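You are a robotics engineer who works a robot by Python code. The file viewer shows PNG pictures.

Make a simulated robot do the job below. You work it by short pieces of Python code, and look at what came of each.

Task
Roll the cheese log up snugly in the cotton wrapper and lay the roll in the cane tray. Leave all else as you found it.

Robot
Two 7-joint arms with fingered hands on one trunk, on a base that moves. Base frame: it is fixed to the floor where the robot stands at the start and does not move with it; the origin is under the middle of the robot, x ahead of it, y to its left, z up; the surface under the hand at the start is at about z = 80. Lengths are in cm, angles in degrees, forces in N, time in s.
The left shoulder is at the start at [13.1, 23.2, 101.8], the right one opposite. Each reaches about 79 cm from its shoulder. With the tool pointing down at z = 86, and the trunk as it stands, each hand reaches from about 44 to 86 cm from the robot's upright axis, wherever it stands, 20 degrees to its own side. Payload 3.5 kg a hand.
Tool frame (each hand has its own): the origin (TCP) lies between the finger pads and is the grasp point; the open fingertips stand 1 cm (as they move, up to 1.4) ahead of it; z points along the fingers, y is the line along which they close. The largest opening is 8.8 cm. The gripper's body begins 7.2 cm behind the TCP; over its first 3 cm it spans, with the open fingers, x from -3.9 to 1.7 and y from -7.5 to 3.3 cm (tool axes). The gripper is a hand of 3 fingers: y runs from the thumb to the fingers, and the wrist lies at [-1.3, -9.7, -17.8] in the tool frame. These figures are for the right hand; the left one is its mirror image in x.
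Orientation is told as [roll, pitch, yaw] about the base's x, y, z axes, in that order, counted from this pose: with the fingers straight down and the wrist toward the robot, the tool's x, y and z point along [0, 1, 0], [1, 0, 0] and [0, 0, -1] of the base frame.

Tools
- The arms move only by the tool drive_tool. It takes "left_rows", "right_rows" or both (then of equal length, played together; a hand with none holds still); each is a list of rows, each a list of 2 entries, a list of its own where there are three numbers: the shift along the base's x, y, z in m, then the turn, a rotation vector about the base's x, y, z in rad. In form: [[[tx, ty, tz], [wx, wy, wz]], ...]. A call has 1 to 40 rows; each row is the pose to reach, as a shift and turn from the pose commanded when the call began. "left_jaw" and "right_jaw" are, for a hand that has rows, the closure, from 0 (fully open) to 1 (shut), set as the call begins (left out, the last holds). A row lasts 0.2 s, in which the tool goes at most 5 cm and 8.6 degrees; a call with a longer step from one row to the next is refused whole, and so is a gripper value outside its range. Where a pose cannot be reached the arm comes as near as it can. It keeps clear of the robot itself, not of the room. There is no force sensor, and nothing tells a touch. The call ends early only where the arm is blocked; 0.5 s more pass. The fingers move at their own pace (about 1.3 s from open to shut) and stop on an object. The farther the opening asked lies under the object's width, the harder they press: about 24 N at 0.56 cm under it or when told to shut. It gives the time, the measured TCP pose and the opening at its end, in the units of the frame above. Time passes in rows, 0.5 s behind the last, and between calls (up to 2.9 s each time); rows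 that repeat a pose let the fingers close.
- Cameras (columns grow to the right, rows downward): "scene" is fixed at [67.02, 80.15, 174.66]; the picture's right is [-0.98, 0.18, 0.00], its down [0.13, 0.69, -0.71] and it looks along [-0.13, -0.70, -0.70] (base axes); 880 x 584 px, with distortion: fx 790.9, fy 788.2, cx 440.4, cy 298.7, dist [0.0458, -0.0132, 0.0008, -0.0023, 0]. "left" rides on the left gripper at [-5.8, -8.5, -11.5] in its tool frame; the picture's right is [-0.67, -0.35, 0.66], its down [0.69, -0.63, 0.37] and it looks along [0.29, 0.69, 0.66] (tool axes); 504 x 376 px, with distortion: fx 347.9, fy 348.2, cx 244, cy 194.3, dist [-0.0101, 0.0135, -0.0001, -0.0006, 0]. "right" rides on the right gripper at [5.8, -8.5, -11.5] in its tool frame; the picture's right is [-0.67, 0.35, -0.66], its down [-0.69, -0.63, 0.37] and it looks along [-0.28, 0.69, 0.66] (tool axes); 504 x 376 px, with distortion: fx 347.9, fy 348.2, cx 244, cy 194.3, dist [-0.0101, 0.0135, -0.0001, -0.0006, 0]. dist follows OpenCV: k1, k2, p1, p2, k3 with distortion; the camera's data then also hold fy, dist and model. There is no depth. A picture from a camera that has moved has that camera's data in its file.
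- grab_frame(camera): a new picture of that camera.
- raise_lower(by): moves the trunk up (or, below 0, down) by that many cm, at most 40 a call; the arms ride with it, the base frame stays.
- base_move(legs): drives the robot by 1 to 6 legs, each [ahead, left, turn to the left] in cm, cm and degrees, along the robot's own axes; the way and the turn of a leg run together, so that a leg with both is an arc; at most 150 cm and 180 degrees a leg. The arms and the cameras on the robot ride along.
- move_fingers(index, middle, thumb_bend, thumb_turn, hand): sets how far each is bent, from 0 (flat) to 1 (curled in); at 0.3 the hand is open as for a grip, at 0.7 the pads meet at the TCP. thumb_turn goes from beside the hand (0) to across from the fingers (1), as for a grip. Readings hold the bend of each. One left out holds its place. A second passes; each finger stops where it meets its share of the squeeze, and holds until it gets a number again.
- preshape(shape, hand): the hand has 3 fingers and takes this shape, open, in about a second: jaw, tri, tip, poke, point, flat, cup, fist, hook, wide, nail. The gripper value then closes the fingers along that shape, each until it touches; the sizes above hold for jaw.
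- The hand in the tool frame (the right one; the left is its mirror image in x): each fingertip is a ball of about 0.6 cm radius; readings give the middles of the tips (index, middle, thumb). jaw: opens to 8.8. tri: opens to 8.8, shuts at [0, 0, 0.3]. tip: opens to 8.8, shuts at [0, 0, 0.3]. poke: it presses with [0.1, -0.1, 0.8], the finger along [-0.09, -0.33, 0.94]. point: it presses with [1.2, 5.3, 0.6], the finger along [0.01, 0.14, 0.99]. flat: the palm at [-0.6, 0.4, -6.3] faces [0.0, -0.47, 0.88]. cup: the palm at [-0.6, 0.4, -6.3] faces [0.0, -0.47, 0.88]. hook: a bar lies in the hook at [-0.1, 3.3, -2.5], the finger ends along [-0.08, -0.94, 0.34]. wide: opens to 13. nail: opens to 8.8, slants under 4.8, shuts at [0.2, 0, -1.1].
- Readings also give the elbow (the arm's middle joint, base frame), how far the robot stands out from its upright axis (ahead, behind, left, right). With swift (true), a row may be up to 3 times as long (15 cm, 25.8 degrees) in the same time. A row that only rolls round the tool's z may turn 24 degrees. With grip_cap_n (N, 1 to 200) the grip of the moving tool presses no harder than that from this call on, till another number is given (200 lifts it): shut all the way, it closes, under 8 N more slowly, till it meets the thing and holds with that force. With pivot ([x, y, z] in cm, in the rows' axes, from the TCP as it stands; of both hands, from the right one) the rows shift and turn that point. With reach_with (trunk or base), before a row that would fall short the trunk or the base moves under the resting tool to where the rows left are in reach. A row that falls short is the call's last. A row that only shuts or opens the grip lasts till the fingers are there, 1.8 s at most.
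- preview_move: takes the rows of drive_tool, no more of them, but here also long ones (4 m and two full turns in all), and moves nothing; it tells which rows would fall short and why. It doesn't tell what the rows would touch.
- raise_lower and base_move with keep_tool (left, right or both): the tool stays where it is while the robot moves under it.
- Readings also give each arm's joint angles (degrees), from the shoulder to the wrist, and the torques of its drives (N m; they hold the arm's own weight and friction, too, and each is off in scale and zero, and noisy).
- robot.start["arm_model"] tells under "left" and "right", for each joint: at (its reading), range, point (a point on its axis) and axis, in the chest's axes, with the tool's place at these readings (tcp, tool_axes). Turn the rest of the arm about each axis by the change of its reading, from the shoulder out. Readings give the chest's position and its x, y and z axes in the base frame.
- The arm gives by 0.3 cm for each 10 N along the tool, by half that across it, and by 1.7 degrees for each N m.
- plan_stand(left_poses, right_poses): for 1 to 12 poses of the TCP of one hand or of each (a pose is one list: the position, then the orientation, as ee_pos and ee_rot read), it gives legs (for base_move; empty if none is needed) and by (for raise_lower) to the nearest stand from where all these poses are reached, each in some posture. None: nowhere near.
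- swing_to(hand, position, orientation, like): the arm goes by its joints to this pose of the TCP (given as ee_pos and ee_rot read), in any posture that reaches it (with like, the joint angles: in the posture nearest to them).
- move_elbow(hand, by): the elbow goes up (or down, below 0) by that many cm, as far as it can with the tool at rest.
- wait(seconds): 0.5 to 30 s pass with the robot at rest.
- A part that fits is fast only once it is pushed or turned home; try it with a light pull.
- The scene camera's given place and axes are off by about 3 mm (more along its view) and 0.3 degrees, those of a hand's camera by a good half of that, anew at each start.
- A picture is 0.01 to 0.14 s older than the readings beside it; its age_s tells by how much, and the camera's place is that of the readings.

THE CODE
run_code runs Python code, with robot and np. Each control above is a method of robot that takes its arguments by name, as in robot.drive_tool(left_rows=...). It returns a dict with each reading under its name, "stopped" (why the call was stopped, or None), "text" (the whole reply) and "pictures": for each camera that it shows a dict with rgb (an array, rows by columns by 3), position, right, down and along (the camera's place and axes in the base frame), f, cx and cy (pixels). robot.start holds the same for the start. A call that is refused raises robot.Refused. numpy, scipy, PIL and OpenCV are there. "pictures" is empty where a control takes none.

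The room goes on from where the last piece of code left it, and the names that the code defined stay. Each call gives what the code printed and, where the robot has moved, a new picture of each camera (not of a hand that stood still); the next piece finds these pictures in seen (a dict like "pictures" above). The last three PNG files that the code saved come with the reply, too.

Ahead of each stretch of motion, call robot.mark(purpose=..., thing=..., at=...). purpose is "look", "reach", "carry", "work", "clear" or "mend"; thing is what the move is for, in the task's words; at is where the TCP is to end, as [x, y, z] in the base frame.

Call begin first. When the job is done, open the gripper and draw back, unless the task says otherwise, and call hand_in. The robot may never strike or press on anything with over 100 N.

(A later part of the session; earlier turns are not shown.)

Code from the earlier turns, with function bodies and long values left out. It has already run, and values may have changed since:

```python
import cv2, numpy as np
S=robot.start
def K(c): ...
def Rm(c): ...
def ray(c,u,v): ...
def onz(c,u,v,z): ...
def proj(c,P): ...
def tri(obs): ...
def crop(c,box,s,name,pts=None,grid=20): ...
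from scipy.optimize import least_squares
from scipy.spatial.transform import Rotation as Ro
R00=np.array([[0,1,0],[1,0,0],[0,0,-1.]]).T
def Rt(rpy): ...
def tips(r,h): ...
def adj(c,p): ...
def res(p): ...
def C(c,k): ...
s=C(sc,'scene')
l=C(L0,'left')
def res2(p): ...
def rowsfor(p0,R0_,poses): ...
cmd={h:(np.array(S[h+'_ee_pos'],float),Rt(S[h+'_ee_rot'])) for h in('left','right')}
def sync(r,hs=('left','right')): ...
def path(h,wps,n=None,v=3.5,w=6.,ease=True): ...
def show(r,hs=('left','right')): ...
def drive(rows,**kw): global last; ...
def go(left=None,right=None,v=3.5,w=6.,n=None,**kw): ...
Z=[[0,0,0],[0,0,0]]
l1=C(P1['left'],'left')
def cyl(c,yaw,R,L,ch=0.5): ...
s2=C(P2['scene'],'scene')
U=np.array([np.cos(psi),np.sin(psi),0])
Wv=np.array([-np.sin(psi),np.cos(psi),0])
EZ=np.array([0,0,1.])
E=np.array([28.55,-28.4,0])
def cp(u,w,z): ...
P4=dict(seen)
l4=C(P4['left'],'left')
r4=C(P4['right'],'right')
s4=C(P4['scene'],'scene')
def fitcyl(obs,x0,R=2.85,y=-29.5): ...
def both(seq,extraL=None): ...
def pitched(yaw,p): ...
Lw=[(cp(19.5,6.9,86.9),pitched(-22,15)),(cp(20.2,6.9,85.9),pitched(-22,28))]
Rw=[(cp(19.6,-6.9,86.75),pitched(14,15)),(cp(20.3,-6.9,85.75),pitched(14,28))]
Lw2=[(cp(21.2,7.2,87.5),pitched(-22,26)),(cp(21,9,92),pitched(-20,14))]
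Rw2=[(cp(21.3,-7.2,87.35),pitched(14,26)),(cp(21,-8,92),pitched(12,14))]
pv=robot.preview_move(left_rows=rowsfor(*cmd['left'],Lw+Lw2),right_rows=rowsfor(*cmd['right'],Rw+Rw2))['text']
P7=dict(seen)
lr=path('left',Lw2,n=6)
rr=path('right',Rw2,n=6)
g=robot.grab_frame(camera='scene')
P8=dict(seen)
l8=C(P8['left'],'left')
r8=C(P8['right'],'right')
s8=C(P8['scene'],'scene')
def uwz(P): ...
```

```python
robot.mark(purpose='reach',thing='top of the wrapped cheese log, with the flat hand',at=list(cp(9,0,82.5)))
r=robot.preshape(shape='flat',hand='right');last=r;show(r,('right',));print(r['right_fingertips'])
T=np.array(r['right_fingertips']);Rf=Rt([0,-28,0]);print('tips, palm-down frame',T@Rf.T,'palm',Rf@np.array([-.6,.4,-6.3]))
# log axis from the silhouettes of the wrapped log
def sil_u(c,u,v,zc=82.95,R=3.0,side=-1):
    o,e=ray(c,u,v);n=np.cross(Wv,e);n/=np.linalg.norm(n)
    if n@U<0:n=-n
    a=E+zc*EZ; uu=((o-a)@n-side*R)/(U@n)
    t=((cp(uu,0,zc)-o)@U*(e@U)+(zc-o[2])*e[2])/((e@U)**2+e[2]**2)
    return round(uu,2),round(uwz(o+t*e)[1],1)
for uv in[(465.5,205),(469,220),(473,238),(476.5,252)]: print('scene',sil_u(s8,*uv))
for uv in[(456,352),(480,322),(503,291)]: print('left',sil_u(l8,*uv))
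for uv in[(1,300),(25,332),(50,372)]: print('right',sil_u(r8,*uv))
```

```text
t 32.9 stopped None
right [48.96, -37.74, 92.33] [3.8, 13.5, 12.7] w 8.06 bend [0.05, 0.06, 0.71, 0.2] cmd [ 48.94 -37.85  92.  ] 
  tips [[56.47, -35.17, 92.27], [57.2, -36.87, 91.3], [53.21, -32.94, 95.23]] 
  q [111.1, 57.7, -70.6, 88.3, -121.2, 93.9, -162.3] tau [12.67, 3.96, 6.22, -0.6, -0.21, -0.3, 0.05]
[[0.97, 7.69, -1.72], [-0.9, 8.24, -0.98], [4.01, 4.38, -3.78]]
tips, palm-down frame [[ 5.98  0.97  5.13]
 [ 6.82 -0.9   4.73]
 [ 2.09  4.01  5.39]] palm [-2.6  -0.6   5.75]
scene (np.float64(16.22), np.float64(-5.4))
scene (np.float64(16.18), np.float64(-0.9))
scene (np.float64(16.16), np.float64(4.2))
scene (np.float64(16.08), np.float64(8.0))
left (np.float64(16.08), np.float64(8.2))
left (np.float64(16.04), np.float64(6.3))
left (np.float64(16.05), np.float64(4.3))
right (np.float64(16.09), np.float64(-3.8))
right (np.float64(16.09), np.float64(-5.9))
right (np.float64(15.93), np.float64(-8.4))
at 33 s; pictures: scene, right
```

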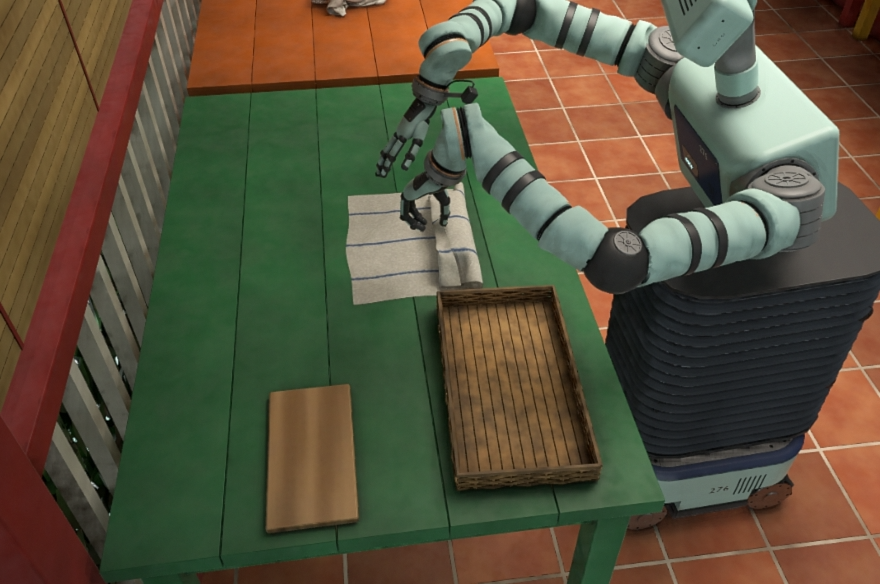

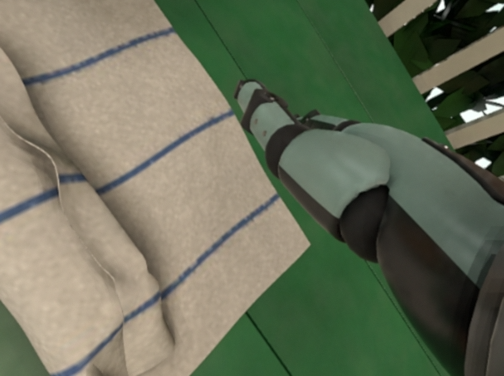

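```python
Rw=[(cp(15,-4.5,89.5),pitched(3,-10)),(cp(10.8,0,83.2),pitched(-4,-33))]
Lw=[(np.array([48,-8,96.]),Rt([0,3,-12])),(np.array([44,12,95.]),Rt([0,0,-4]))]
pv=robot.preview_move(left_rows=rowsfor(*cmd['left'],Lw),right_rows=rowsfor(*cmd['right'],Rw))['text'];print(pv)
if pv.startswith('every'):
    r=go(left=Lw,right=Rw,v=3.6,w=5.5,left_jaw=0.0)
    print(r['right_fingertips'],r['right_elbow'],[uwz(t) for t in tips(r,'right')])
    g=robot.grab_frame(camera='scene');s9=C(g['pictures']['scene'],'scene')
    crop(s9,(400,130,600,300),6,'b.png',proj(s9,tips(r,'right')))
```

```text
every row is in reach
left fingertips at the last pose, as now bent (base frame): [[45.6, 11.5, 94.7], [45.7, 12.9, 94.7], [42.2, 12.3, 94.8]]
right fingertips at the last pose, as now bent (base frame): [[44.8, -28.5, 89.0], [45.6, -30.4, 88.8], [41.1, -25.2, 89.0]]
t 36.5 stopped None
left [43.94, 12.25, 94.92] [-0.1, 0.1, -4.0] w 8.3 bend [0.3, 0.3, 0.34, 0.98] cmd [44. 12. 95.] 
  tips [[48.75, 11.5, 94.64], [48.89, 12.79, 94.6], [38.95, 12.56, 94.8]] 
  q [71.9, 97.9, -35.0, 104.0, 110.7, -81.4, 50.7] tau [10.4, 8.39, 6.57, -1.65, -0.14, 0.48, -0.1]
right [39.28, -29.02, 83.39] [-0.4, -33.1, -3.9] w 0.0 bend [0.0, 0.0, 0.71, 0.0] cmd [ 39.32 -29.15  83.2 ] 
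  tips [[44.88, -28.37, 89.59], [45.79, -30.41, 89.62], [41.26, -25.71, 89.3]] 
  q [152.3, 16.7, -134.7, 127.1, -163.4, 93.3, -45.4] tau [9.41, 4.61, 1.89, -1.2, -0.19, 0.33, 0.0]
[[1.01, 8.03, -2.17], [-0.96, 8.92, -1.61], [3.41, 4.7, -4.02]] [21.43, -39.25, 120.4] [array([16.29,  1.16, 89.59]), array([17.34, -0.81, 89.62]), array([12.5 ,  3.57, 89.3 ])]
at 37 s; pictures: scene, right, left, b.png
```

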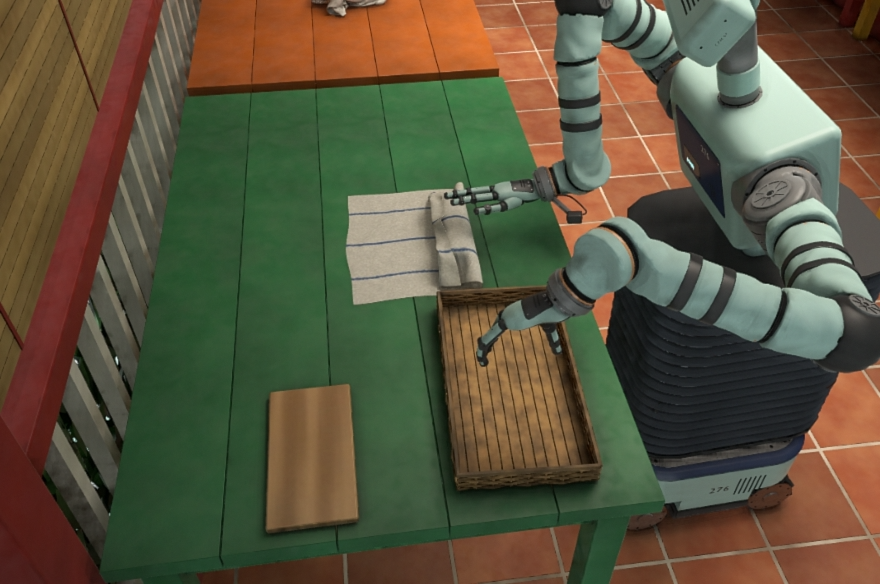

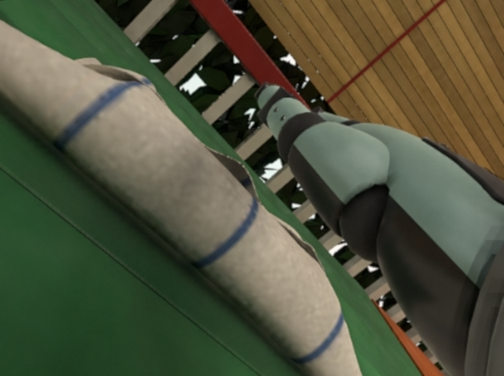

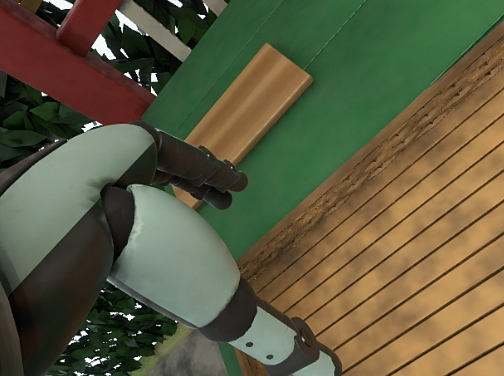

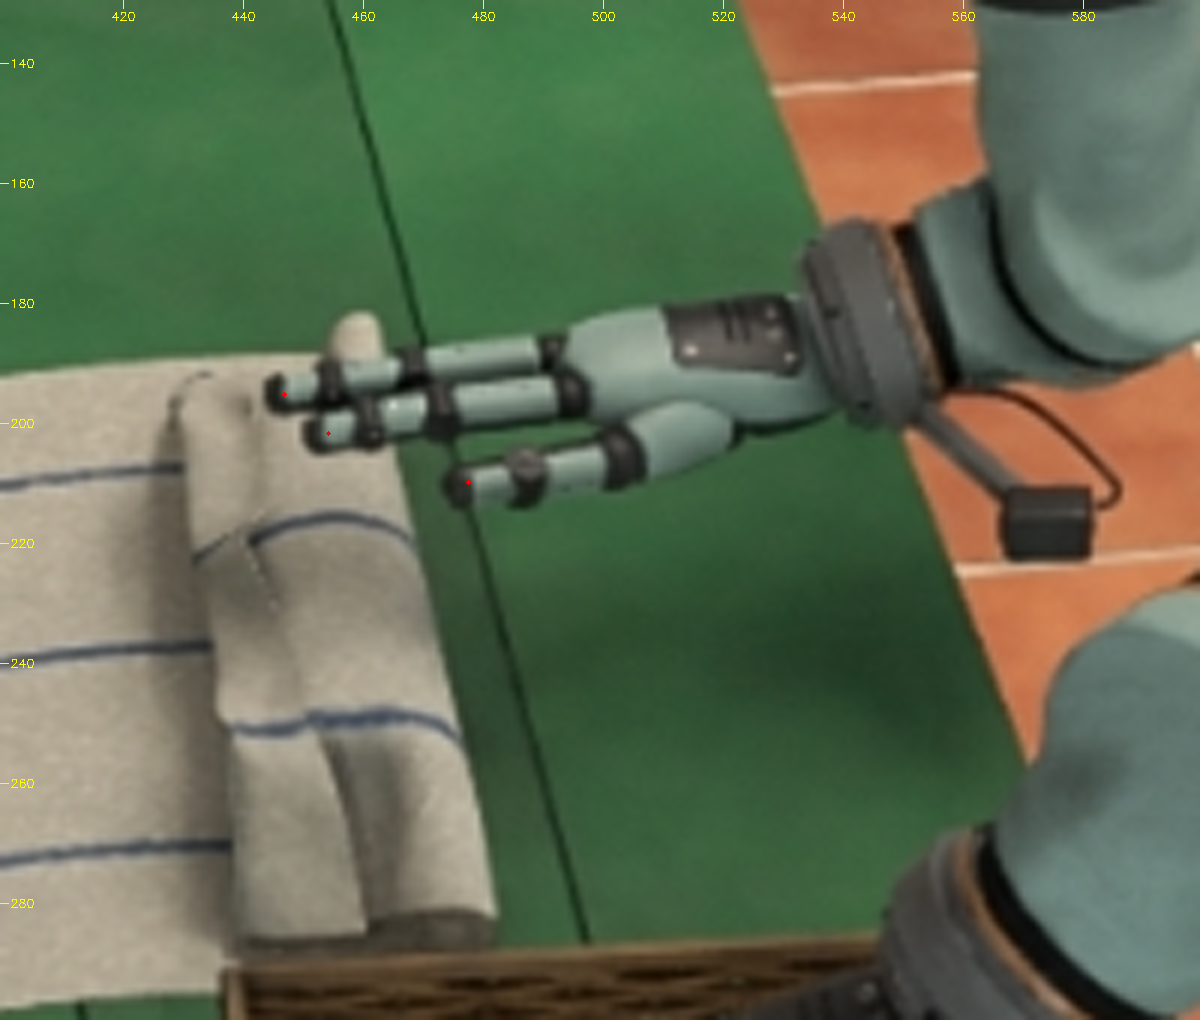

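```python
P9=dict(seen);r9=C(P9['right'],'right');s9=C(P9['scene'],'scene')
def onw(c,u,v,w):
    o,d=ray(c,u,v);t=(w-(o-E)@Wv)/(d@Wv);return uwz(o+t*d)
print('cam',uwz(r9['position']),'tcp',uwz(last['right_ee_pos']))
for n,uv,w in[('mid tip',(447,195),-.8),('mid dip',(454.5,193.5),-.8),('mid pip',(468,191),-.8),('mid mcp',(491.5,188.5),-.8),('idx tip',(454,201.5),1.16),('idx dip',(461,200.5),1.16),('idx pip',(473,198.5),1.16),('idx mcp',(494.5,195.5),1.16)]: print(n,onw(s9,*uv,w))
print('thumb tip',uwz(tri([(s9,477.5,210),(r9,268,99)])[0]))
print('thumb ip',uwz(tri([(s9,487,209),(r9,275,110)])[0]))
print('thumb mcp',uwz(tri([(s9,503.5,205.5),(r9,300,135)])[0]))
print('thumb base',uwz(tri([(s9,521,201),(r9,362,222)])[0]))
for uv in[(259,112),(276,140),(286,168),(310,200),(338,232),(350,250),(372,258),(390,295),(420,335),(455,372)]:
    o,d=ray(r9,*uv);dd=np.array([d@U,d@Wv,d[2]]);o=uwz(o);print(uv,[(o+dd*(uu-o[0])/dd[0]).round(2).tolist() for uu in(4,7,10,12.5)])
crop(r9,(200,50,504,376),3,'a.png')
print('top',[ (uv,(lambda o,d:(uwz(o+d*((16.1-uwz(o)[0])/(d@U))))) (*ray(r9,*uv))) for uv in[(160,94),(190,130),(258,205),(300,250),(330,285)]])
```

```text
cam [-2.58  6.1  88.32] tcp [10.75  0.13 83.39]
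mid tip [17.32 -0.8  89.66]
mid dip [15.99 -0.8  89.88]
mid pip [13.59 -0.8  90.23]
mid mcp [ 9.39 -0.8  90.42]
idx tip [16.32  1.16 89.63]
idx dip [15.08  1.16 89.74]
idx pip [12.96  1.16 90.  ]
idx mcp [ 9.16  1.16 90.33]
thumb tip [12.54  3.82 89.24]
thumb ip [10.83  3.57 89.1 ]
thumb mcp [ 7.84  2.99 89.09]
thumb base [ 4.45  1.45 88.68]
(259, 112) [[4.0, 5.1, 88.38], [7.0, 4.64, 88.4], [10.0, 4.18, 88.43], [12.5, 3.8, 88.45]]
(276, 140) [[4.0, 4.48, 88.27], [7.0, 3.74, 88.25], [10.0, 3.0, 88.23], [12.5, 2.38, 88.22]]
(286, 168) [[4.0, 3.92, 88.06], [7.0, 2.92, 87.95], [10.0, 1.93, 87.83], [12.5, 1.1, 87.73]]
(310, 200) [[4.0, 3.06, 87.99], [7.0, 1.67, 87.85], [10.0, 0.28, 87.7], [12.5, -0.87, 87.58]]
(338, 232) [[4.0, 2.07, 87.98], [7.0, 0.23, 87.83], [10.0, -1.61, 87.68], [12.5, -3.14, 87.55]]
(350, 250) [[4.0, 1.53, 87.92], [7.0, -0.55, 87.74], [10.0, -2.64, 87.55], [12.5, -4.37, 87.4]]
(372, 258) [[4.0, 1.02, 88.16], [7.0, -1.3, 88.09], [10.0, -3.61, 88.02], [12.5, -5.54, 87.96]]
(390, 295) [[4.0, -0.09, 87.91], [7.0, -2.92, 87.72], [10.0, -5.74, 87.54], [12.5, -8.09, 87.38]]
(420, 335) [[4.0, -1.61, 87.8], [7.0, -5.13, 87.56], [10.0, -8.64, 87.33], [12.5, -11.57, 87.13]]
(455, 372) [[4.0, -3.31, 87.82], [7.0, -7.6, 87.6], [10.0, -11.89, 87.37], [12.5, -15.47, 87.18]]
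top [((160, 94), array([16.1 ,  7.35, 85.32])), ((190, 130), array([16.1 ,  5.02, 85.15])), ((258, 205), array([16.1 , -0.68, 84.98])), ((300, 250), array([16.1 , -4.68, 84.92])), ((330, 285), array([16.1 , -8.02, 84.74]))]
at 37 s; pictures: a.png
```

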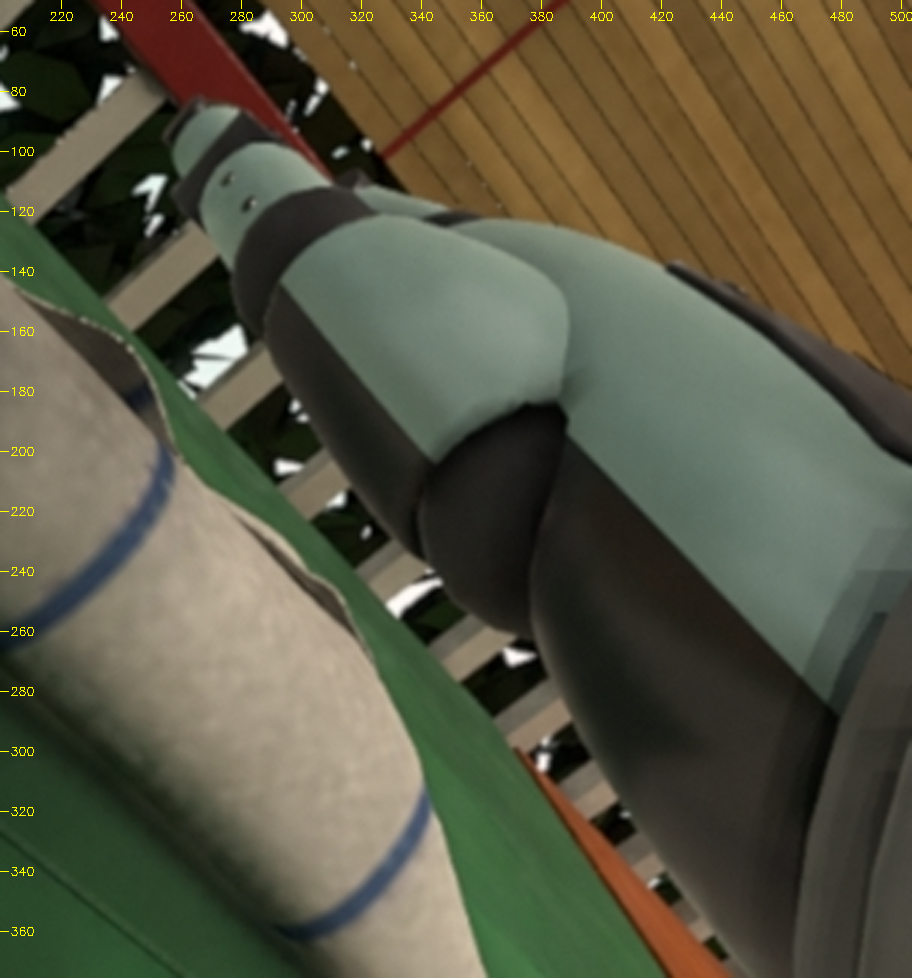

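```python
M=cyl(cp(16.1,0,82.95),-4,2.95,16.7)
crop(r9,(0,0,400,376),3,'a.png',proj(r9,M))
im=r9['rgb'].astype(float)
def edge(c,p,q,n=200):
    from scipy.ndimage import map_coordinates
    im=c['rgb'].astype(float);t=np.linspace(0,1,n);X=np.outer(1-t,p)+np.outer(t,q)
    g=map_coordinates(im[...,0]-im[...,1],[X[:,1],X[:,0]],order=1);th=(g[:15].mean()+g[-15:].mean())/2
    return X[np.argmax((g-th)*np.sign(g[-1]-g[0])>0)]
print('hem edge',tri([(l8,453,155),(r8,58,179),(r9,251,178)]))
crop(P4['scene'],(430,180,500,280),10,'b.png',proj(s4,cyl(cp(15,0,82.6),-3,2.85,16.5)),10)
```

```text
hem edge (array([ 46.8 , -29.69,  85.51]), [0.21, 0.01, 0.21])
at 37 s; pictures: a.png, b.png
```

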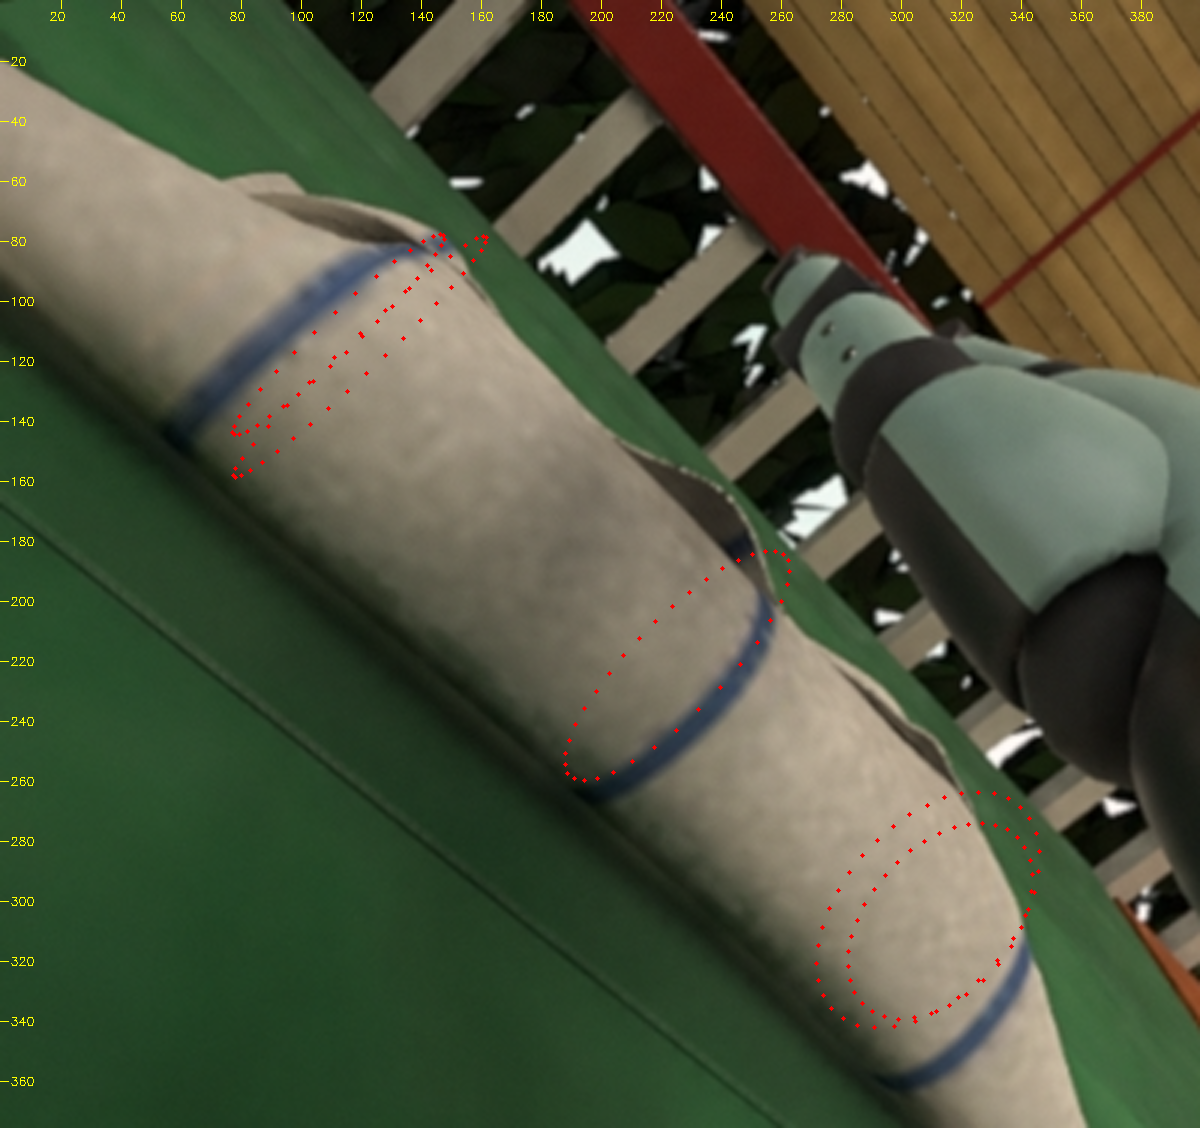

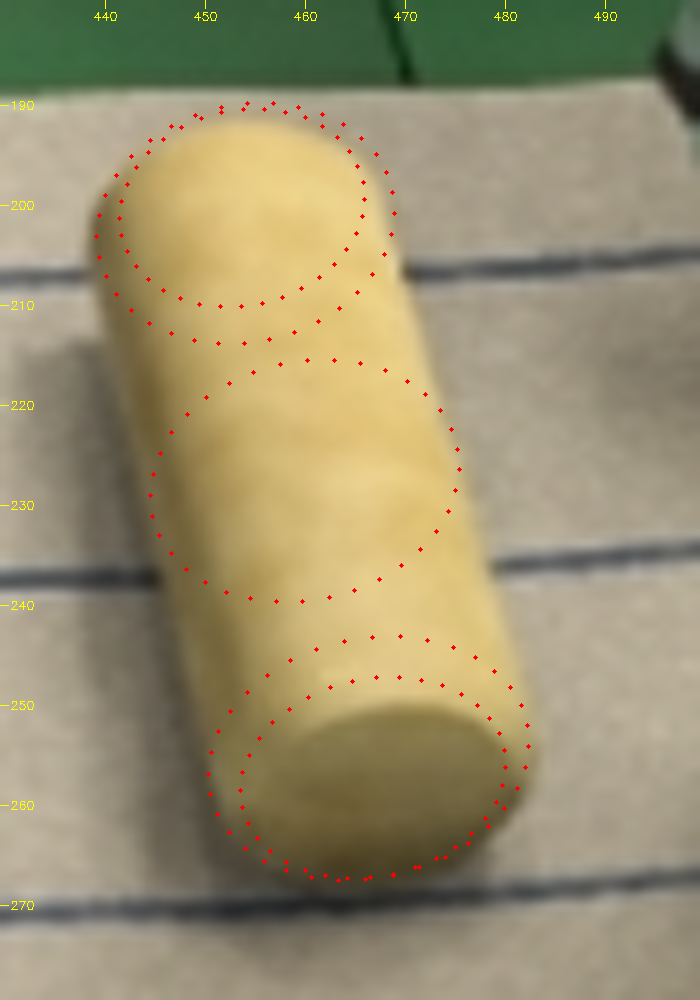

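```python
from scipy.ndimage import map_coordinates
def yedge(c,p,nrm,span=7):
    im=c['rgb'].astype(float);t=np.linspace(-span,span,141);X=np.array(p)+np.outer(t,nrm)
    ch=[map_coordinates(im[...,k],[X[:,1],X[:,0]],order=1) for k in range(3)]
    sm=ch[0]+ch[1]+ch[2]+1
    f=np.stack([ch[1]/sm,ch[2]/sm]);f=cv2.GaussianBlur(f,(15,1),4)
    g=np.linalg.norm(np.gradient(f,axis=1),axis=0);g[:10]=0;g[-10:]=0
    return X[np.argmax(g)]
def tang(c,ctr,yaw,ts,a=2.9,b=2.55,span=7):
    d=np.array([-np.sin(np.radians(yaw)),np.cos(np.radians(yaw)),0]);e=np.array([d[1],-d[0],0]);out=[]
    al=np.linspace(0,2*np.pi,360)
    for t,sd in ts:
        ring=np.array(ctr)+t*d+np.outer(a*np.cos(al),e)+np.outer(b*np.sin(al),EZ)
        q=ring-c['position'];ang=np.arctan2(q@e,-q[:,2]);i=np.argmax(sd*ang)
        p=proj(c,ring[i])[0];p2=proj(c,ring[i]+d)[0];n=np.array([-(p2-p)[1],(p2-p)[0]]);n/=np.linalg.norm(n)
        out.append((c,*yedge(c,p,n,span),sd))
    return out
def fitell(obs,ctr,yaw):
    def res(p):
        d=np.array([-np.sin(np.radians(p[2])),np.cos(np.radians(p[2])),0]);e=np.array([d[1],-d[0],0]);a0=np.array([p[0],ctr[1],p[1]]);r=[]
        for c,u,v,sd in obs:
            o,dd=ray(c,u,v);n=np.cross(d,dd);n/=np.linalg.norm(n);r.append(abs((o-a0)@n)-np.hypot(p[3]*(n@e),p[4]*n[2]))
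        return r
    g=least_squares(res,[ctr[0],ctr[2],yaw,2.9,2.55],loss='soft_l1',f_scale=0.05);return g.x,np.array(g.fun)
c0=(73.5,13.3,83.55);ts=[(t,sd) for t in(-6,-3,0,2) for sd in(1,-1)]
obs=tang(s,c0,-2.7,[(t,sd) for t in(-3,0,3,6) for sd in(1,-1)],span=4)+tang(l,c0,-2.7,ts,span=4)+tang(l1,c0,-2.7,ts)
print(fitell(obs,c0,-2.7))
c1=(43.5,-29.3,82.65)
obs2=tang(s4,c1,-3,[(t,sd) for t in(-5,-2,2,5) for sd in(1,-1)],span=4)+tang(l4,c1,-3,[(t,sd) for t in(-4,-2,2) for sd in(1,-1)],span=9)+tang(r4,c1,-3,[(t,sd) for t in(-2,2,5) for sd in(1,-1)],span=9)
print(fitell(obs2,c1,-3))
crop(l4,(130,0,350,200),5,'a.png',[(u,v) for c,u,v,sd in obs2 if c is l4])
crop(s,(275,460,345,520),14,'b.png',grid=10)
crop(s2,(370,255,435,300),14,'c.png',grid=10)
```

```text
(array([73.57, 83.63, -2.22,  2.94,  2.55]), array([ 0.  ,  0.13,  0.01,  0.03,  0.01,  0.03,  0.01,  0.04, -0.01,
       -0.02, -0.02, -0.11,  0.01,  0.2 ,  0.03,  0.16, -0.06, -0.03,
       -0.04, -0.06,  0.01, -0.08,  0.03, -0.11]))
(array([43.43, 82.44, -1.77,  2.87,  2.6 ]), array([ 0.03,  0.03, -0.06, -0.01,  0.34, -0.02, -0.05, -0.01,  0.01,
       -0.02,  0.01, -0.03,  0.01, -0.02, -0.08,  0.01, -0.08,  0.02,
        0.55,  0.04]))
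at 37 s; pictures: a.png, b.png, c.png
```

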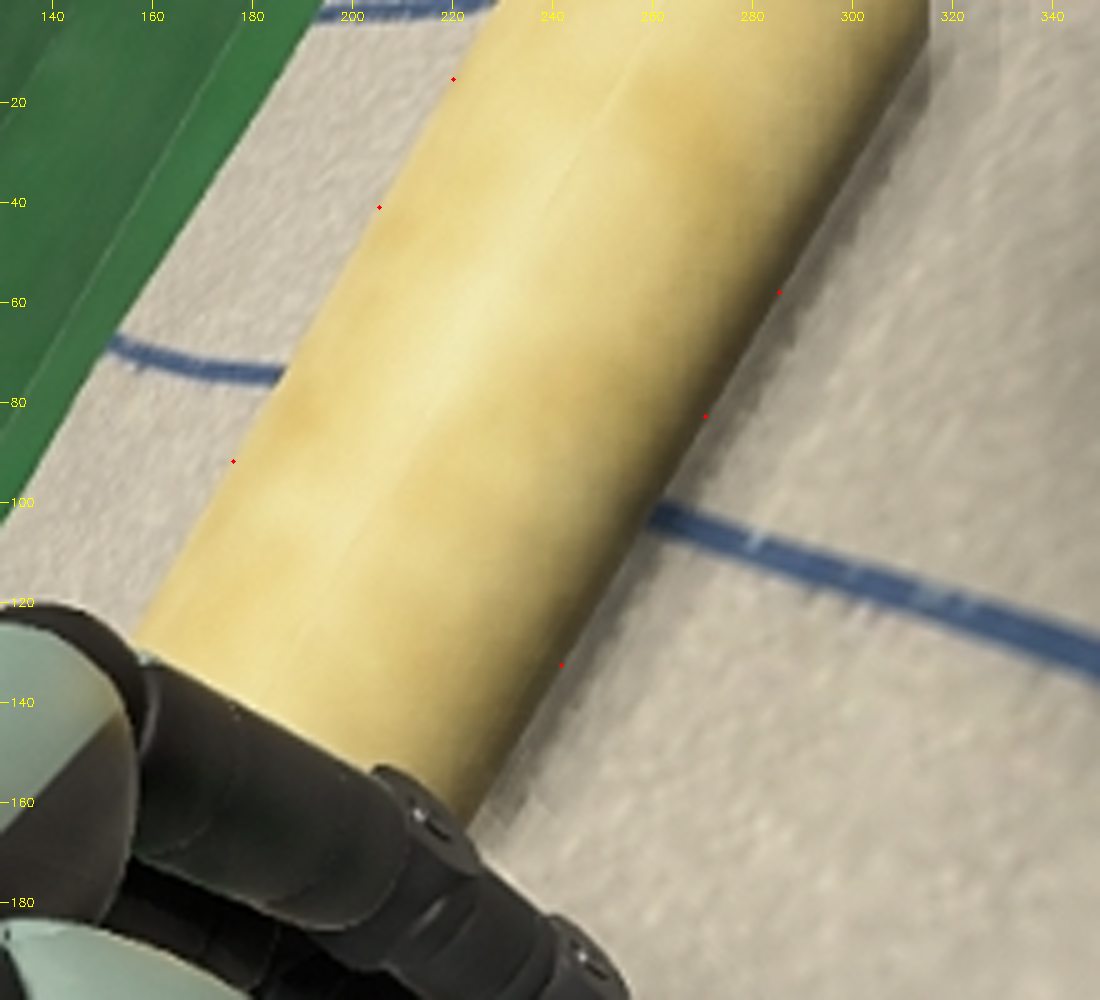

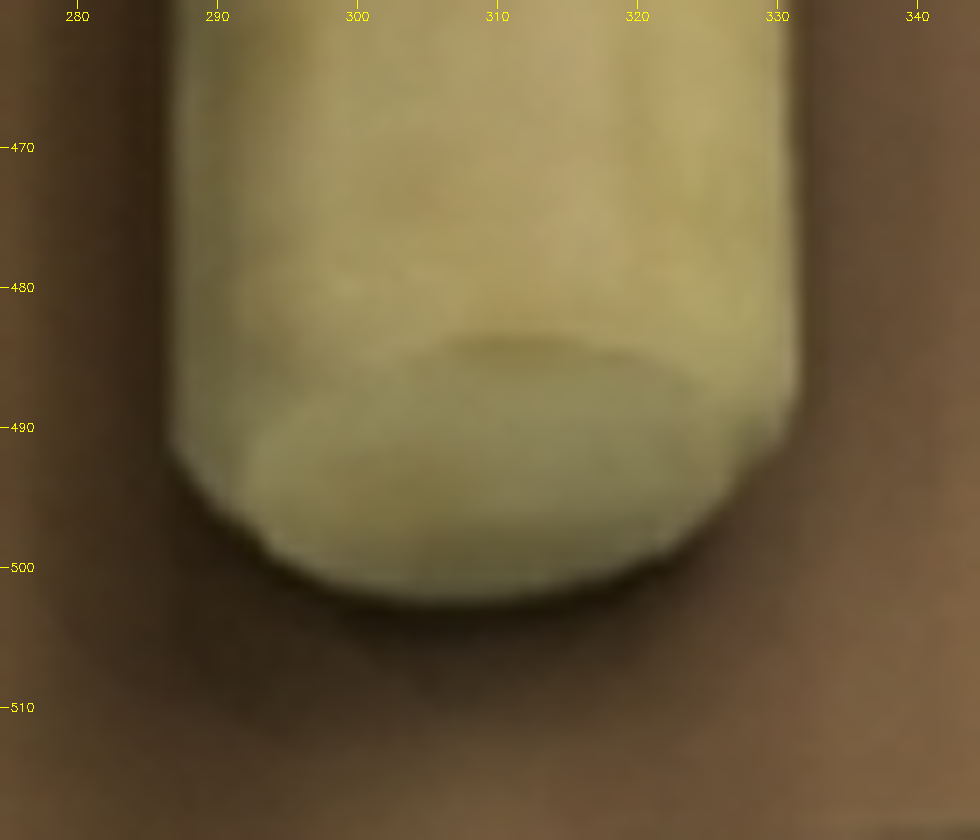

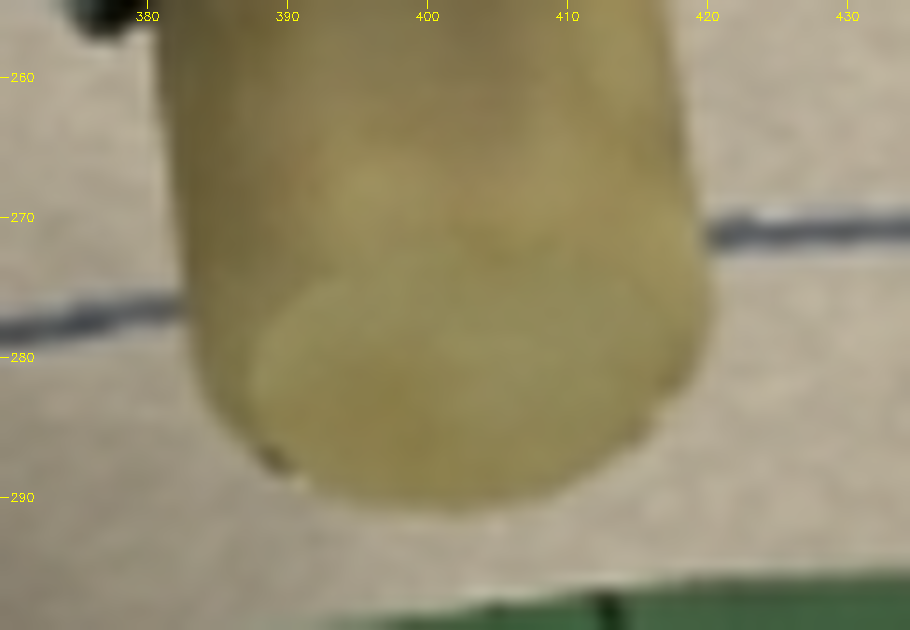

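```python
Rh=Ro.from_rotvec(np.radians(10)*U).as_matrix()@pitched(-4,-33)
mt=Rh@np.array([-0.96,8.92,-1.61])
def flatpose(u,ztop,w=-1.2): return (cp(u,w,ztop+0.62)-mt,Rh)
print(uwz(E+mt),uwz(E+Rh@np.array([1.01,8.03,-2.17])),uwz(E+Rh@np.array([3.41,4.7,-4.02])))
seq=[flatpose(16.6,84.6),flatpose(25,85.4),flatpose(35,84.8),flatpose(26,87),flatpose(26,84.8),flatpose(44,85)]
pv=robot.preview_move(right_rows=rowsfor(*cmd['right'],seq))['text'];print(pv)
if pv.startswith('every'):
    r=go(right=[flatpose(16.6,84.6)],n=5)
    print(r['right_fingertips'],[uwz(t) for t in tips(r,'right')], 'err',uwz(r['right_ee_pos'])-uwz(cmd['right'][0]))
```

```text
[ 6.6  -2.02  5.95] [ 5.55 -0.08  6.27] [1.75 2.33 6.43]
right hand would fall short: row 1, 2, 3, 4, 5, 6 (row 1: the arm would meet the robot's body; short by 2.2 cm and 5.0 degrees; another posture of the arm reaches the last pose; with reach_with the robot looks for a place from which the rows are in reach)
right fingertips at the last pose, as now bent (base frame): [[71.5, -30.6, 86.1], [72.3, -32.5, 85.8], [67.8, -27.9, 86.3]]
at 37 s; pictures: scene
```

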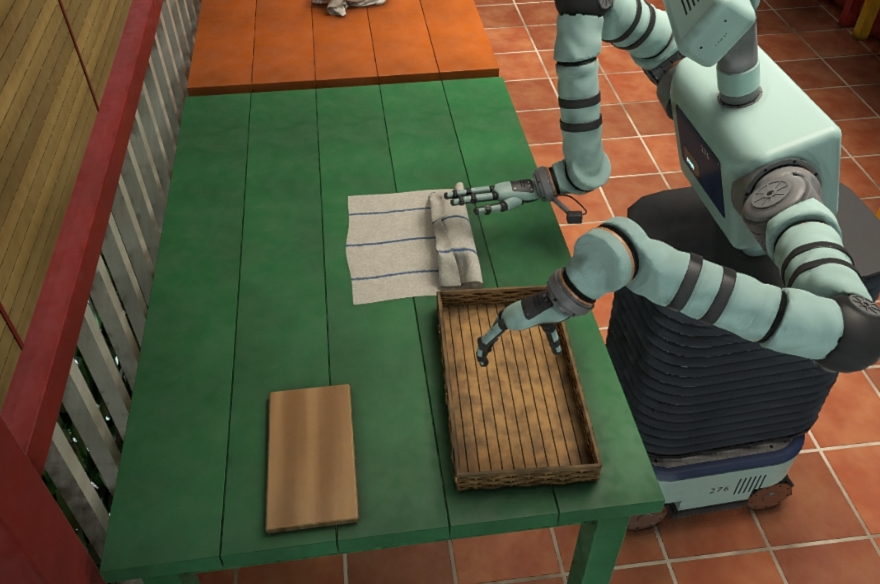

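```python
AM=S['arm_model']
def chest(r): return np.array(r['chest position']),np.array(r['chest axes']).T
def fk(h,q,r):
    m=AM[h];T=np.eye(4);pts=[]
    for p,a,q0,qi in zip(m['point'],m['axis'],m['at'],q):
        pts.append((T@np.r_[p,1])[:3])
        R=Ro.from_rotvec(np.radians(qi-q0)*np.array(a)/np.linalg.norm(a)).as_matrix();A=np.eye(4);A[:3,:3]=R;A[:3,3]=np.array(p)-R@p;T=T@A
    cp_,CR=chest(r)
    return cp_+CR@(T@np.r_[m['tcp'],1])[:3],CR@T[:3,:3]@np.array(m['tool_axes']).T,cp_+np.array(pts)@CR.T
p,R,pts=fk('right',last['right_joint angles'],last);print(p,last['right_ee_pos'],Ro.from_matrix(R@R00.T).as_euler('xyz',degrees=True),pts)
def ik(h,P,R,q0,r):
    lo,hi=np.array(AM[h]['range']).T
    def res(q):
        p,Rq,_=fk(h,q,r);return np.r_[p-P,np.degrees(Ro.from_matrix(Rq@R.T).as_rotvec())*0.3,(q-q0)*1e-3]
    g=least_squares(res,np.clip(q0,lo+.1,hi-.1),bounds=(lo,hi),max_nfev=60);return g.x,np.linalg.norm(g.fun[:6])
rng=np.random.default_rng(0)
for h in('right','left'):
    lo,hi=np.array(AM[h]['range']).T;sol=[]
    Rx=Rh if h=='right' else Ro.from_rotvec(np.radians(-10)*U).as_matrix()@pitched(-4,-33)
    for i in range(40):
        q,e=ik(h,flatpose(16.6,84.6)[0],Rx,rng.uniform(lo,hi),last)
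        if e<0.1: sol.append(np.r_[q,fk(h,q,last)[2][3]])
    print(h);print(np.array(sorted(sol,key=lambda x:(np.sign(x[5]),x[-1]))).round(0))
```

```text
[ 38.91 -28.86  83.67] [39.28, -29.02, 83.39] [ -0.26 -33.17  -4.04] [[ -3.2  -43.21  99.62]
 [ -1.16 -48.83 102.72]
 [  5.29 -46.37 108.55]
 [ 21.53 -38.96 120.14]
 [ 22.97 -34.59 111.71]
 [ 21.02 -28.79  93.26]
 [ 26.19 -29.17  91.4 ]]
right
[[  29.   -5.  -32.  125.  -14.  -89.   66.    4.  -45.   70.]
 [  31.   -1.  -34.  125.  -11.  -93.   71.    5.  -46.   70.]
 [  31.   -0.  -35.  125.  -11.  -94.   72.    6.  -47.   70.]
 [  35.    5.  -37.  125.   -7.  -99.   79.    8.  -49.   71.]
 [  22.  -16.  -28.  125.  -21.  -78.   51.   -0.  -40.   71.]
 [  37.    8.  -39.  126.   -3. -103.   85.    9.  -50.   71.]
 [  18.  -23.  -26.  124.  -24.  -71.   42.   -2.  -37.   72.]
 [  18.  -23.  -26.  124.  -24.  -71.   42.   -2.  -37.   72.]
 [  41.   12.  -42.  126.    1. -107.   92.   11.  -52.   72.]
 [  53.   25.  -53.  126.   17. -120.  115.   17.  -56.   77.]
 [  54.   25.  -54.  126.   18. -121.  116.   18.  -56.   77.]
 [  58.   28.  -57.  127.   22. -124.  123.   19.  -57.   79.]
 [  73.   35.  -71.  127.   38. -132.  145.   24.  -58.   86.]
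 [  73.   35.  -71.  127.   38. -132.  146.   24.  -58.   86.]
 [  96.   39.  -93.  127.   55. -133.  172.   28.  -56.   97.]
 [ 124.   30. -120.  127.   65. -120. -166.   29.  -48.  109.]
 [  43.   15.  -44.  126.  113.  110. -155.   12.  -53.   73.]
 [  53.   24.  -53.  126.  115.  120. -147.   17.  -56.   77.]
 [  61.   30.  -60.  127.  117.  126. -141.   20.  -57.   80.]
 [ 101.   38.  -98.  127.  141.  132. -100.   29.  -55.   99.]
 [ 117.   34. -113.  127.  156.  125.  -79.   29.  -51.  106.]
 [ 154.    0. -145.  125. -164.   85.  -14.   19.  -32.  117.]
 [ 154.    0. -145.  125. -164.   85.  -14.   19.  -32.  117.]
 [ 154.    0. -145.  125. -164.   85.  -14.   19.  -32.  117.]
 [ 154.    0. -145.  125. -164.   85.  -14.   19.  -32.  117.]]
left
[[  30.   -8.  -34.  121.  -12.  -84.   60.    4.   -9.   71.]
 [  35.   -1.  -37.  121.   -7.  -91.   70.    7.   -6.   71.]
 [  27.  -13.  -31.  121.  -15.  -79.   53.    2.  -11.   71.]
 [  25.  -16.  -30.  121.  -16.  -76.   49.    1.  -13.   71.]
 [  23.  -18.  -29.  121.  -17.  -74.   45.    0.  -14.   72.]
 [  21.  -22.  -28.  121.  -19.  -71.   40.   -1.  -15.   72.]
 [  20.  -23.  -28.  120.  -19.  -70.   39.   -1.  -16.   72.]
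 [  20.  -23.  -28.  120.  -19.  -70.   39.   -1.  -16.   72.]
 [  20.  -23.  -28.  121.  -19.  -70.   39.   -1.  -16.   72.]
 [  20.  -23.  -28.  120.  -19.  -70.   39.   -1.  -16.   72.]
 [  20.  -23.  -28.  121.  -19.  -70.   39.   -1.  -16.   72.]
 [  53.   19.  -52.  122.   12. -110.  104.   17.    2.   76.]
 [  56.   21.  -54.  122.   15. -111.  108.   18.    2.   77.]
 [ 100.   34.  -95.  123.   48. -121.  164.   29.    2.   98.]
 [ 101.   34.  -96.  123.   49. -121.  164.   29.    2.   98.]
 [ 108.   33. -102.  123.   52. -120.  171.   29.    0.  101.]
 [ 160.   -9. -147.  121.   58.  -75. -143.   15.  -24.  117.]
 [  27.  -13.  -31.  121.  120.   79. -172.    2.  -11.   71.]
 [  46.   13.  -46.  122.  120.  103. -153.   14.   -1.   74.]
 [  71.   30.  -68.  123.  128.  119. -131.   24.    4.   84.]
 [  85.   34.  -81.  123.  135.  122. -117.   27.    4.   90.]
 [  90.   34.  -85.  123.  138.  122. -112.   28.    3.   93.]
 [ 160.   -9. -147.  121. -163.   75.   -4.   15.  -24.  117.]
 [ 159.   -8. -146.  121. -164.   76.   -7.   16.  -24.  117.]
 [ 159.   -8. -146.  121. -164.   76.   -7.   16.  -24.  117.]
 [ 159.   -8. -146.  121. -164.   76.   -7.   16.  -24.  117.]
 [ 159.   -8. -146.  121. -164.   76.   -7.   16.  -24.  117.]
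 [ 159.   -8. -146.  121. -164.   76.   -7.   16.  -23.  117.]]
at 37 s; pictures: none, as the robot has not moved
```

```python
def mkR(pitch,roll,yaw=-4): return Ro.from_rotvec(np.radians(yaw+4)*EZ).as_matrix()@Ro.from_rotvec(np.radians(roll)*U).as_matrix()@pitched(-4,pitch)
def fp(Rx,u,ztop,w=-1.2): return (cp(u,w,ztop+0.62)-Rx@np.array([-0.96,8.92,-1.61]),Rx)
for pitch,roll,yaw in[(-33,0,-4),(-28,0,-4),(-28,5,-4),(-24,8,-4),(-20,10,-4),(-15,10,-4),(-28,10,6),(-28,10,-14),(-24,10,6),(-24,10,-14)]:
    Rx=mkR(pitch,roll,yaw);sl=np.tan(np.radians(33+pitch))
    seq=[fp(Rx,16.6,84.6),fp(Rx,25,85.4-4.5*sl),fp(Rx,35,84.8-9*sl),fp(Rx,35,87),fp(Rx,26,87),fp(Rx,26,84.8),fp(Rx,44,85-9*sl)]
    t=robot.preview_move(right_rows=rowsfor(*cmd['right'],seq))['text'].split('\n')[0][:150]
    q,e=ik('right',seq[0][0],Rx,np.array(last['right_joint angles']),last)
    print(pitch,roll,yaw,t,q.round(0),round(e,2))
```

```text
-33 0 -4 right hand would fall short: row 1, 2 (row 1: the arm would meet the robot's body; short by 1.6 cm and 0.0 degrees; another posture of the arm reaches [ 150.    6. -141.  125. -164.   92.  -34.] 0.0
-28 0 -4 every row is in reach [ 148.   15. -136.  126. -164.   91.  -43.] 0.0
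-28 5 -4 every row is in reach [ 151.   12. -139.  127. -164.   86.  -31.] 0.0
-24 8 -4 every row is in reach [ 151.   18. -137.  128. -164.   82.  -31.] 0.0
-20 10 -4 every row is in reach [ 148.   25. -134.  129. -164.   80.  -36.] 0.0
-15 10 -4 every row is in reach [ 146.   32. -129.  130. -160.   75.  -44.] 0.0
-28 10 6 right hand would fall short: row 1, 2, 3, 4, 5, 6, 7 (row 1: joint 5 at its end (1 is at the shoulder); short by 2.6 cm and 11.0 degrees; another post [ 160.    3. -147.  129. -164.   72.  -11.] 2.39
-28 10 -14 every row is in reach [ 144.   15. -130.  121. -159.   96.  -39.] 0.0
-24 10 6 right hand would fall short: row 1, 2, 3, 4, 5, 6, 7 (row 1: the arm would meet the robot's body; short by 2.1 cm and 11.0 degrees; another posture of [ 161.    8. -147.  130. -164.   65.  -12.] 2.2
-24 10 -14 every row is in reach [ 145.   19. -128.  122. -157.   92.  -41.] 0.0
at 37 s; pictures: scene
```

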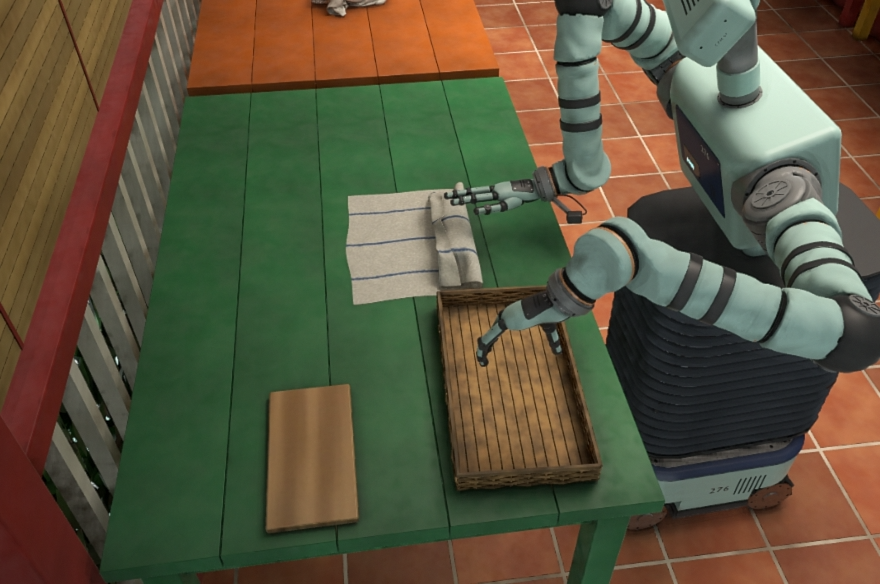

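```python
p9=np.array(last['right_ee_pos']);R9=Rt(last['right_ee_rot'])
chains=[[(17.34,-.81,89.62,.6),(16,-.8,89.8,.68),(13.4,-.8,90.05,.75),(9.35,-.8,90.38,.85),(7.65,-.5,89.9,1.0),(3,0,88.9,1.0)],
        [(16.29,1.16,89.59,.6),(15.1,1.16,89.74,.68),(12.96,1.16,90,.75),(9.16,1.16,90.33,.85)],
        [(12.5,3.65,89.25,.68),(10.83,3.5,89.12,.72),(7.84,2.95,89.07,.9),(4.45,1.45,88.9,1.0)]]
HS=[];HID=[]
for k,ch in enumerate(chains):
    ch=np.array(ch)
    for a_,b_ in zip(ch[:-1],ch[1:]):
        for t in np.linspace(0,1,20,endpoint=False):
            x=a_+(b_-a_)*t;HS.append(np.r_[R9.T@(cp(*x[:3])-p9),x[3]]);HID.append(k)
HS=np.array(HS)
ZG=79.95
def hh(th,a,b): return np.hypot(a*np.sin(th),b*np.cos(th))
al=np.linspace(0,2*np.pi,240,endpoint=False)
def contact(tc,Rx,uc,th,a,b):
    Q=HS[:,:3]@Rx.T;Q=np.c_[Q@U+tc[0],Q[:,2]+tc[1]]
    ex,ez=a*np.cos(al),b*np.sin(al);X=np.c_[uc+ex*np.cos(th)+ez*np.sin(th),ZG+hh(th,a,b)-ex*np.sin(th)+ez*np.cos(th)]
    D=np.linalg.norm(Q[:,None]-X[None],axis=2)-HS[:,3:4];i,j=np.unravel_index(D.argmin(),D.shape)
    n=Q[i]-X[j];return D[i,j],X[j],n/np.linalg.norm(n),X[X[:,1].argmin()],i
def rollsim(tc,Rx,uc,th0,th1,a=2.95,b=2.55):
    tc=np.array(tc,float);out=[];dt=np.radians(1)
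    for th in np.radians(np.arange(th0,th1+.1,1)):
        for _ in range(3):
            d,pc,n,pg,i=contact(tc,Rx,uc,th,a,b);tc=tc-d*n
        out.append([np.degrees(th),uc,*tc,HID[i],pc[0]-uc])
        rel=pc-pg;tc=tc+dt*np.array([rel[1],-rel[0]]);uc+=dt*hh(th,a,b)
    return np.array(out)
Rx=mkR(-26,9,-12)
P,_=fp(Rx,16.7,85.4,w=-1.6);t0=uwz(P);sim=rollsim([t0[0],t0[2]],Rx,16.1,24,200);print(t0);print(sim[::12])
WH=t0[1]
r=go(right=[(cp(sim[0,2],WH,sim[0,3]-0.6),Rx)],n=5)
print(r['right_fingertips'],[uwz(t) for t in tips(r,'right')], 'err',uwz(r['right_ee_pos'])-uwz(cmd['right'][0]),np.degrees(Ro.from_matrix(Rt(r['right_ee_rot'])@Rx.T).as_rotvec()))
```

```text
[ 9.71  1.19 80.88]
[[ 24.    16.1    9.65  80.55   0.     0.3 ]
 [ 36.    16.66  10.75  80.57   0.     0.18]
 [ 48.    17.23  11.88  80.62   0.     0.09]
 [ 60.    17.82  13.05  80.67   0.     0.17]
 [ 72.    18.42  14.25  80.69   0.     0.22]
 [ 84.    19.04  15.47  80.66   0.     0.36]
 [ 96.    19.65  16.69  80.58   0.     0.44]
 [108.    20.27  17.91  80.43   0.     0.65]
 [120.    20.87  19.12  80.24   2.     0.38]
 [132.    21.46  20.3   80.08   2.     0.41]
 [144.    22.04  21.45  79.91   2.     0.48]
 [156.    22.59  22.56  79.75   2.     0.3 ]
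 [168.    23.14  23.65  79.64   2.     0.23]
 [180.    23.67  24.72  79.59   2.     0.  ]
 [192.    24.21  25.79  79.62   2.    -0.08]]
t 37.9 stopped None
right [38.2, -27.8, 80.13] [9.7, -25.8, -16.0] w 0.0 bend [0.0, 0.0, 0.71, 0.0] cmd [ 38.26 -27.89  79.95] 
  tips [[44.36, -28.91, 85.7], [45.08, -30.97, 85.4], [41.11, -25.84, 86.26]] 
  q [145.6, 17.5, -129.9, 124.1, -159.5, 94.1, -39.8] tau [9.26, 4.47, 2.41, -1.36, -0.24, 0.14, 0.01]
[[1.01, 8.03, -2.17], [-0.88, 9.03, -1.66], [3.41, 4.7, -4.02]] [array([15.8 ,  0.59, 85.7 ]), array([16.66, -1.41, 85.4 ]), array([12.35,  3.43, 86.26])] err [-0.06  0.09  0.18] [-0.29 -0.06  0.24]
at 38 s; pictures: scene, right
```

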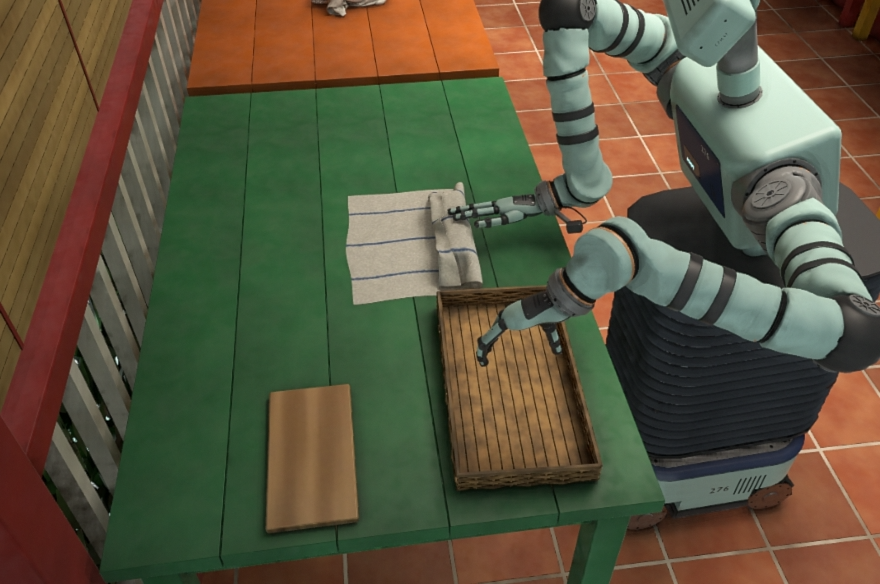

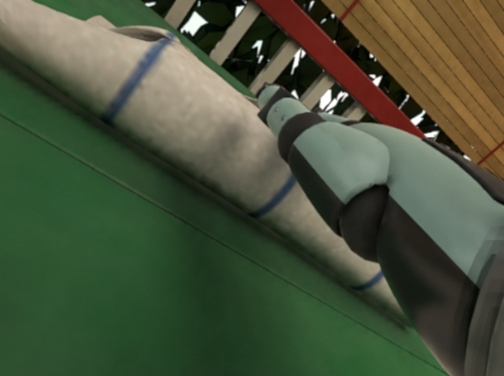

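```python
P10=dict(seen);r10=C(P10['right'],'right');s10=C(P10['scene'],'scene')
print('cam',uwz(r10['position']))
def atu(c,uv,u):
    o,d=ray(c,*uv);return uwz(o+d*((u-uwz(o)[0])/(d@U)))
crop(r10,(0,0,420,340),3,'a.png')
crop(s10,(410,170,520,295),9,'b.png',proj(s10,tips(last,'right')))
for p,q in[((190,62),(200,48)),((208,76),(218,62)),((226,90),(236,76))]:
    e=edge(r10,p,q);print(e,atu(r10,e,16.1))
for p,q in[((175,118),(187,106)),((192,138),(204,126)),((270,226),(282,212))]:
    e=edge(r9,p,q);print(e,atu(r9,e,16.1))
for c in (r9,r10):
    print('table far edge',proj(c,[(99.87+0.5,25.5,80),(98.5,-10,80),(96.5,-45,80)]))
```

```text
cam [-2.41  7.71 87.39]
[194.77  55.32] [16.1   6.96 85.02]
[211.52  71.08] [16.1   5.87 84.94]
[229.67  84.86] [16.1   4.73 84.98]
[176.75 116.25] [16.1   5.99 85.15]
[194.59 135.41] [16.1   4.65 85.13]
[277.54 217.21] [16.1  -2.05 85.32]
table far edge [[ -69.07 -174.87]
 [ 121.73   29.88]
 [ 248.88  165.87]]
table far edge [[-167.53 -263.9 ]
 [ 110.88  -25.91]
 [ 266.    102.29]]
at 38 s; pictures: a.png, b.png
```

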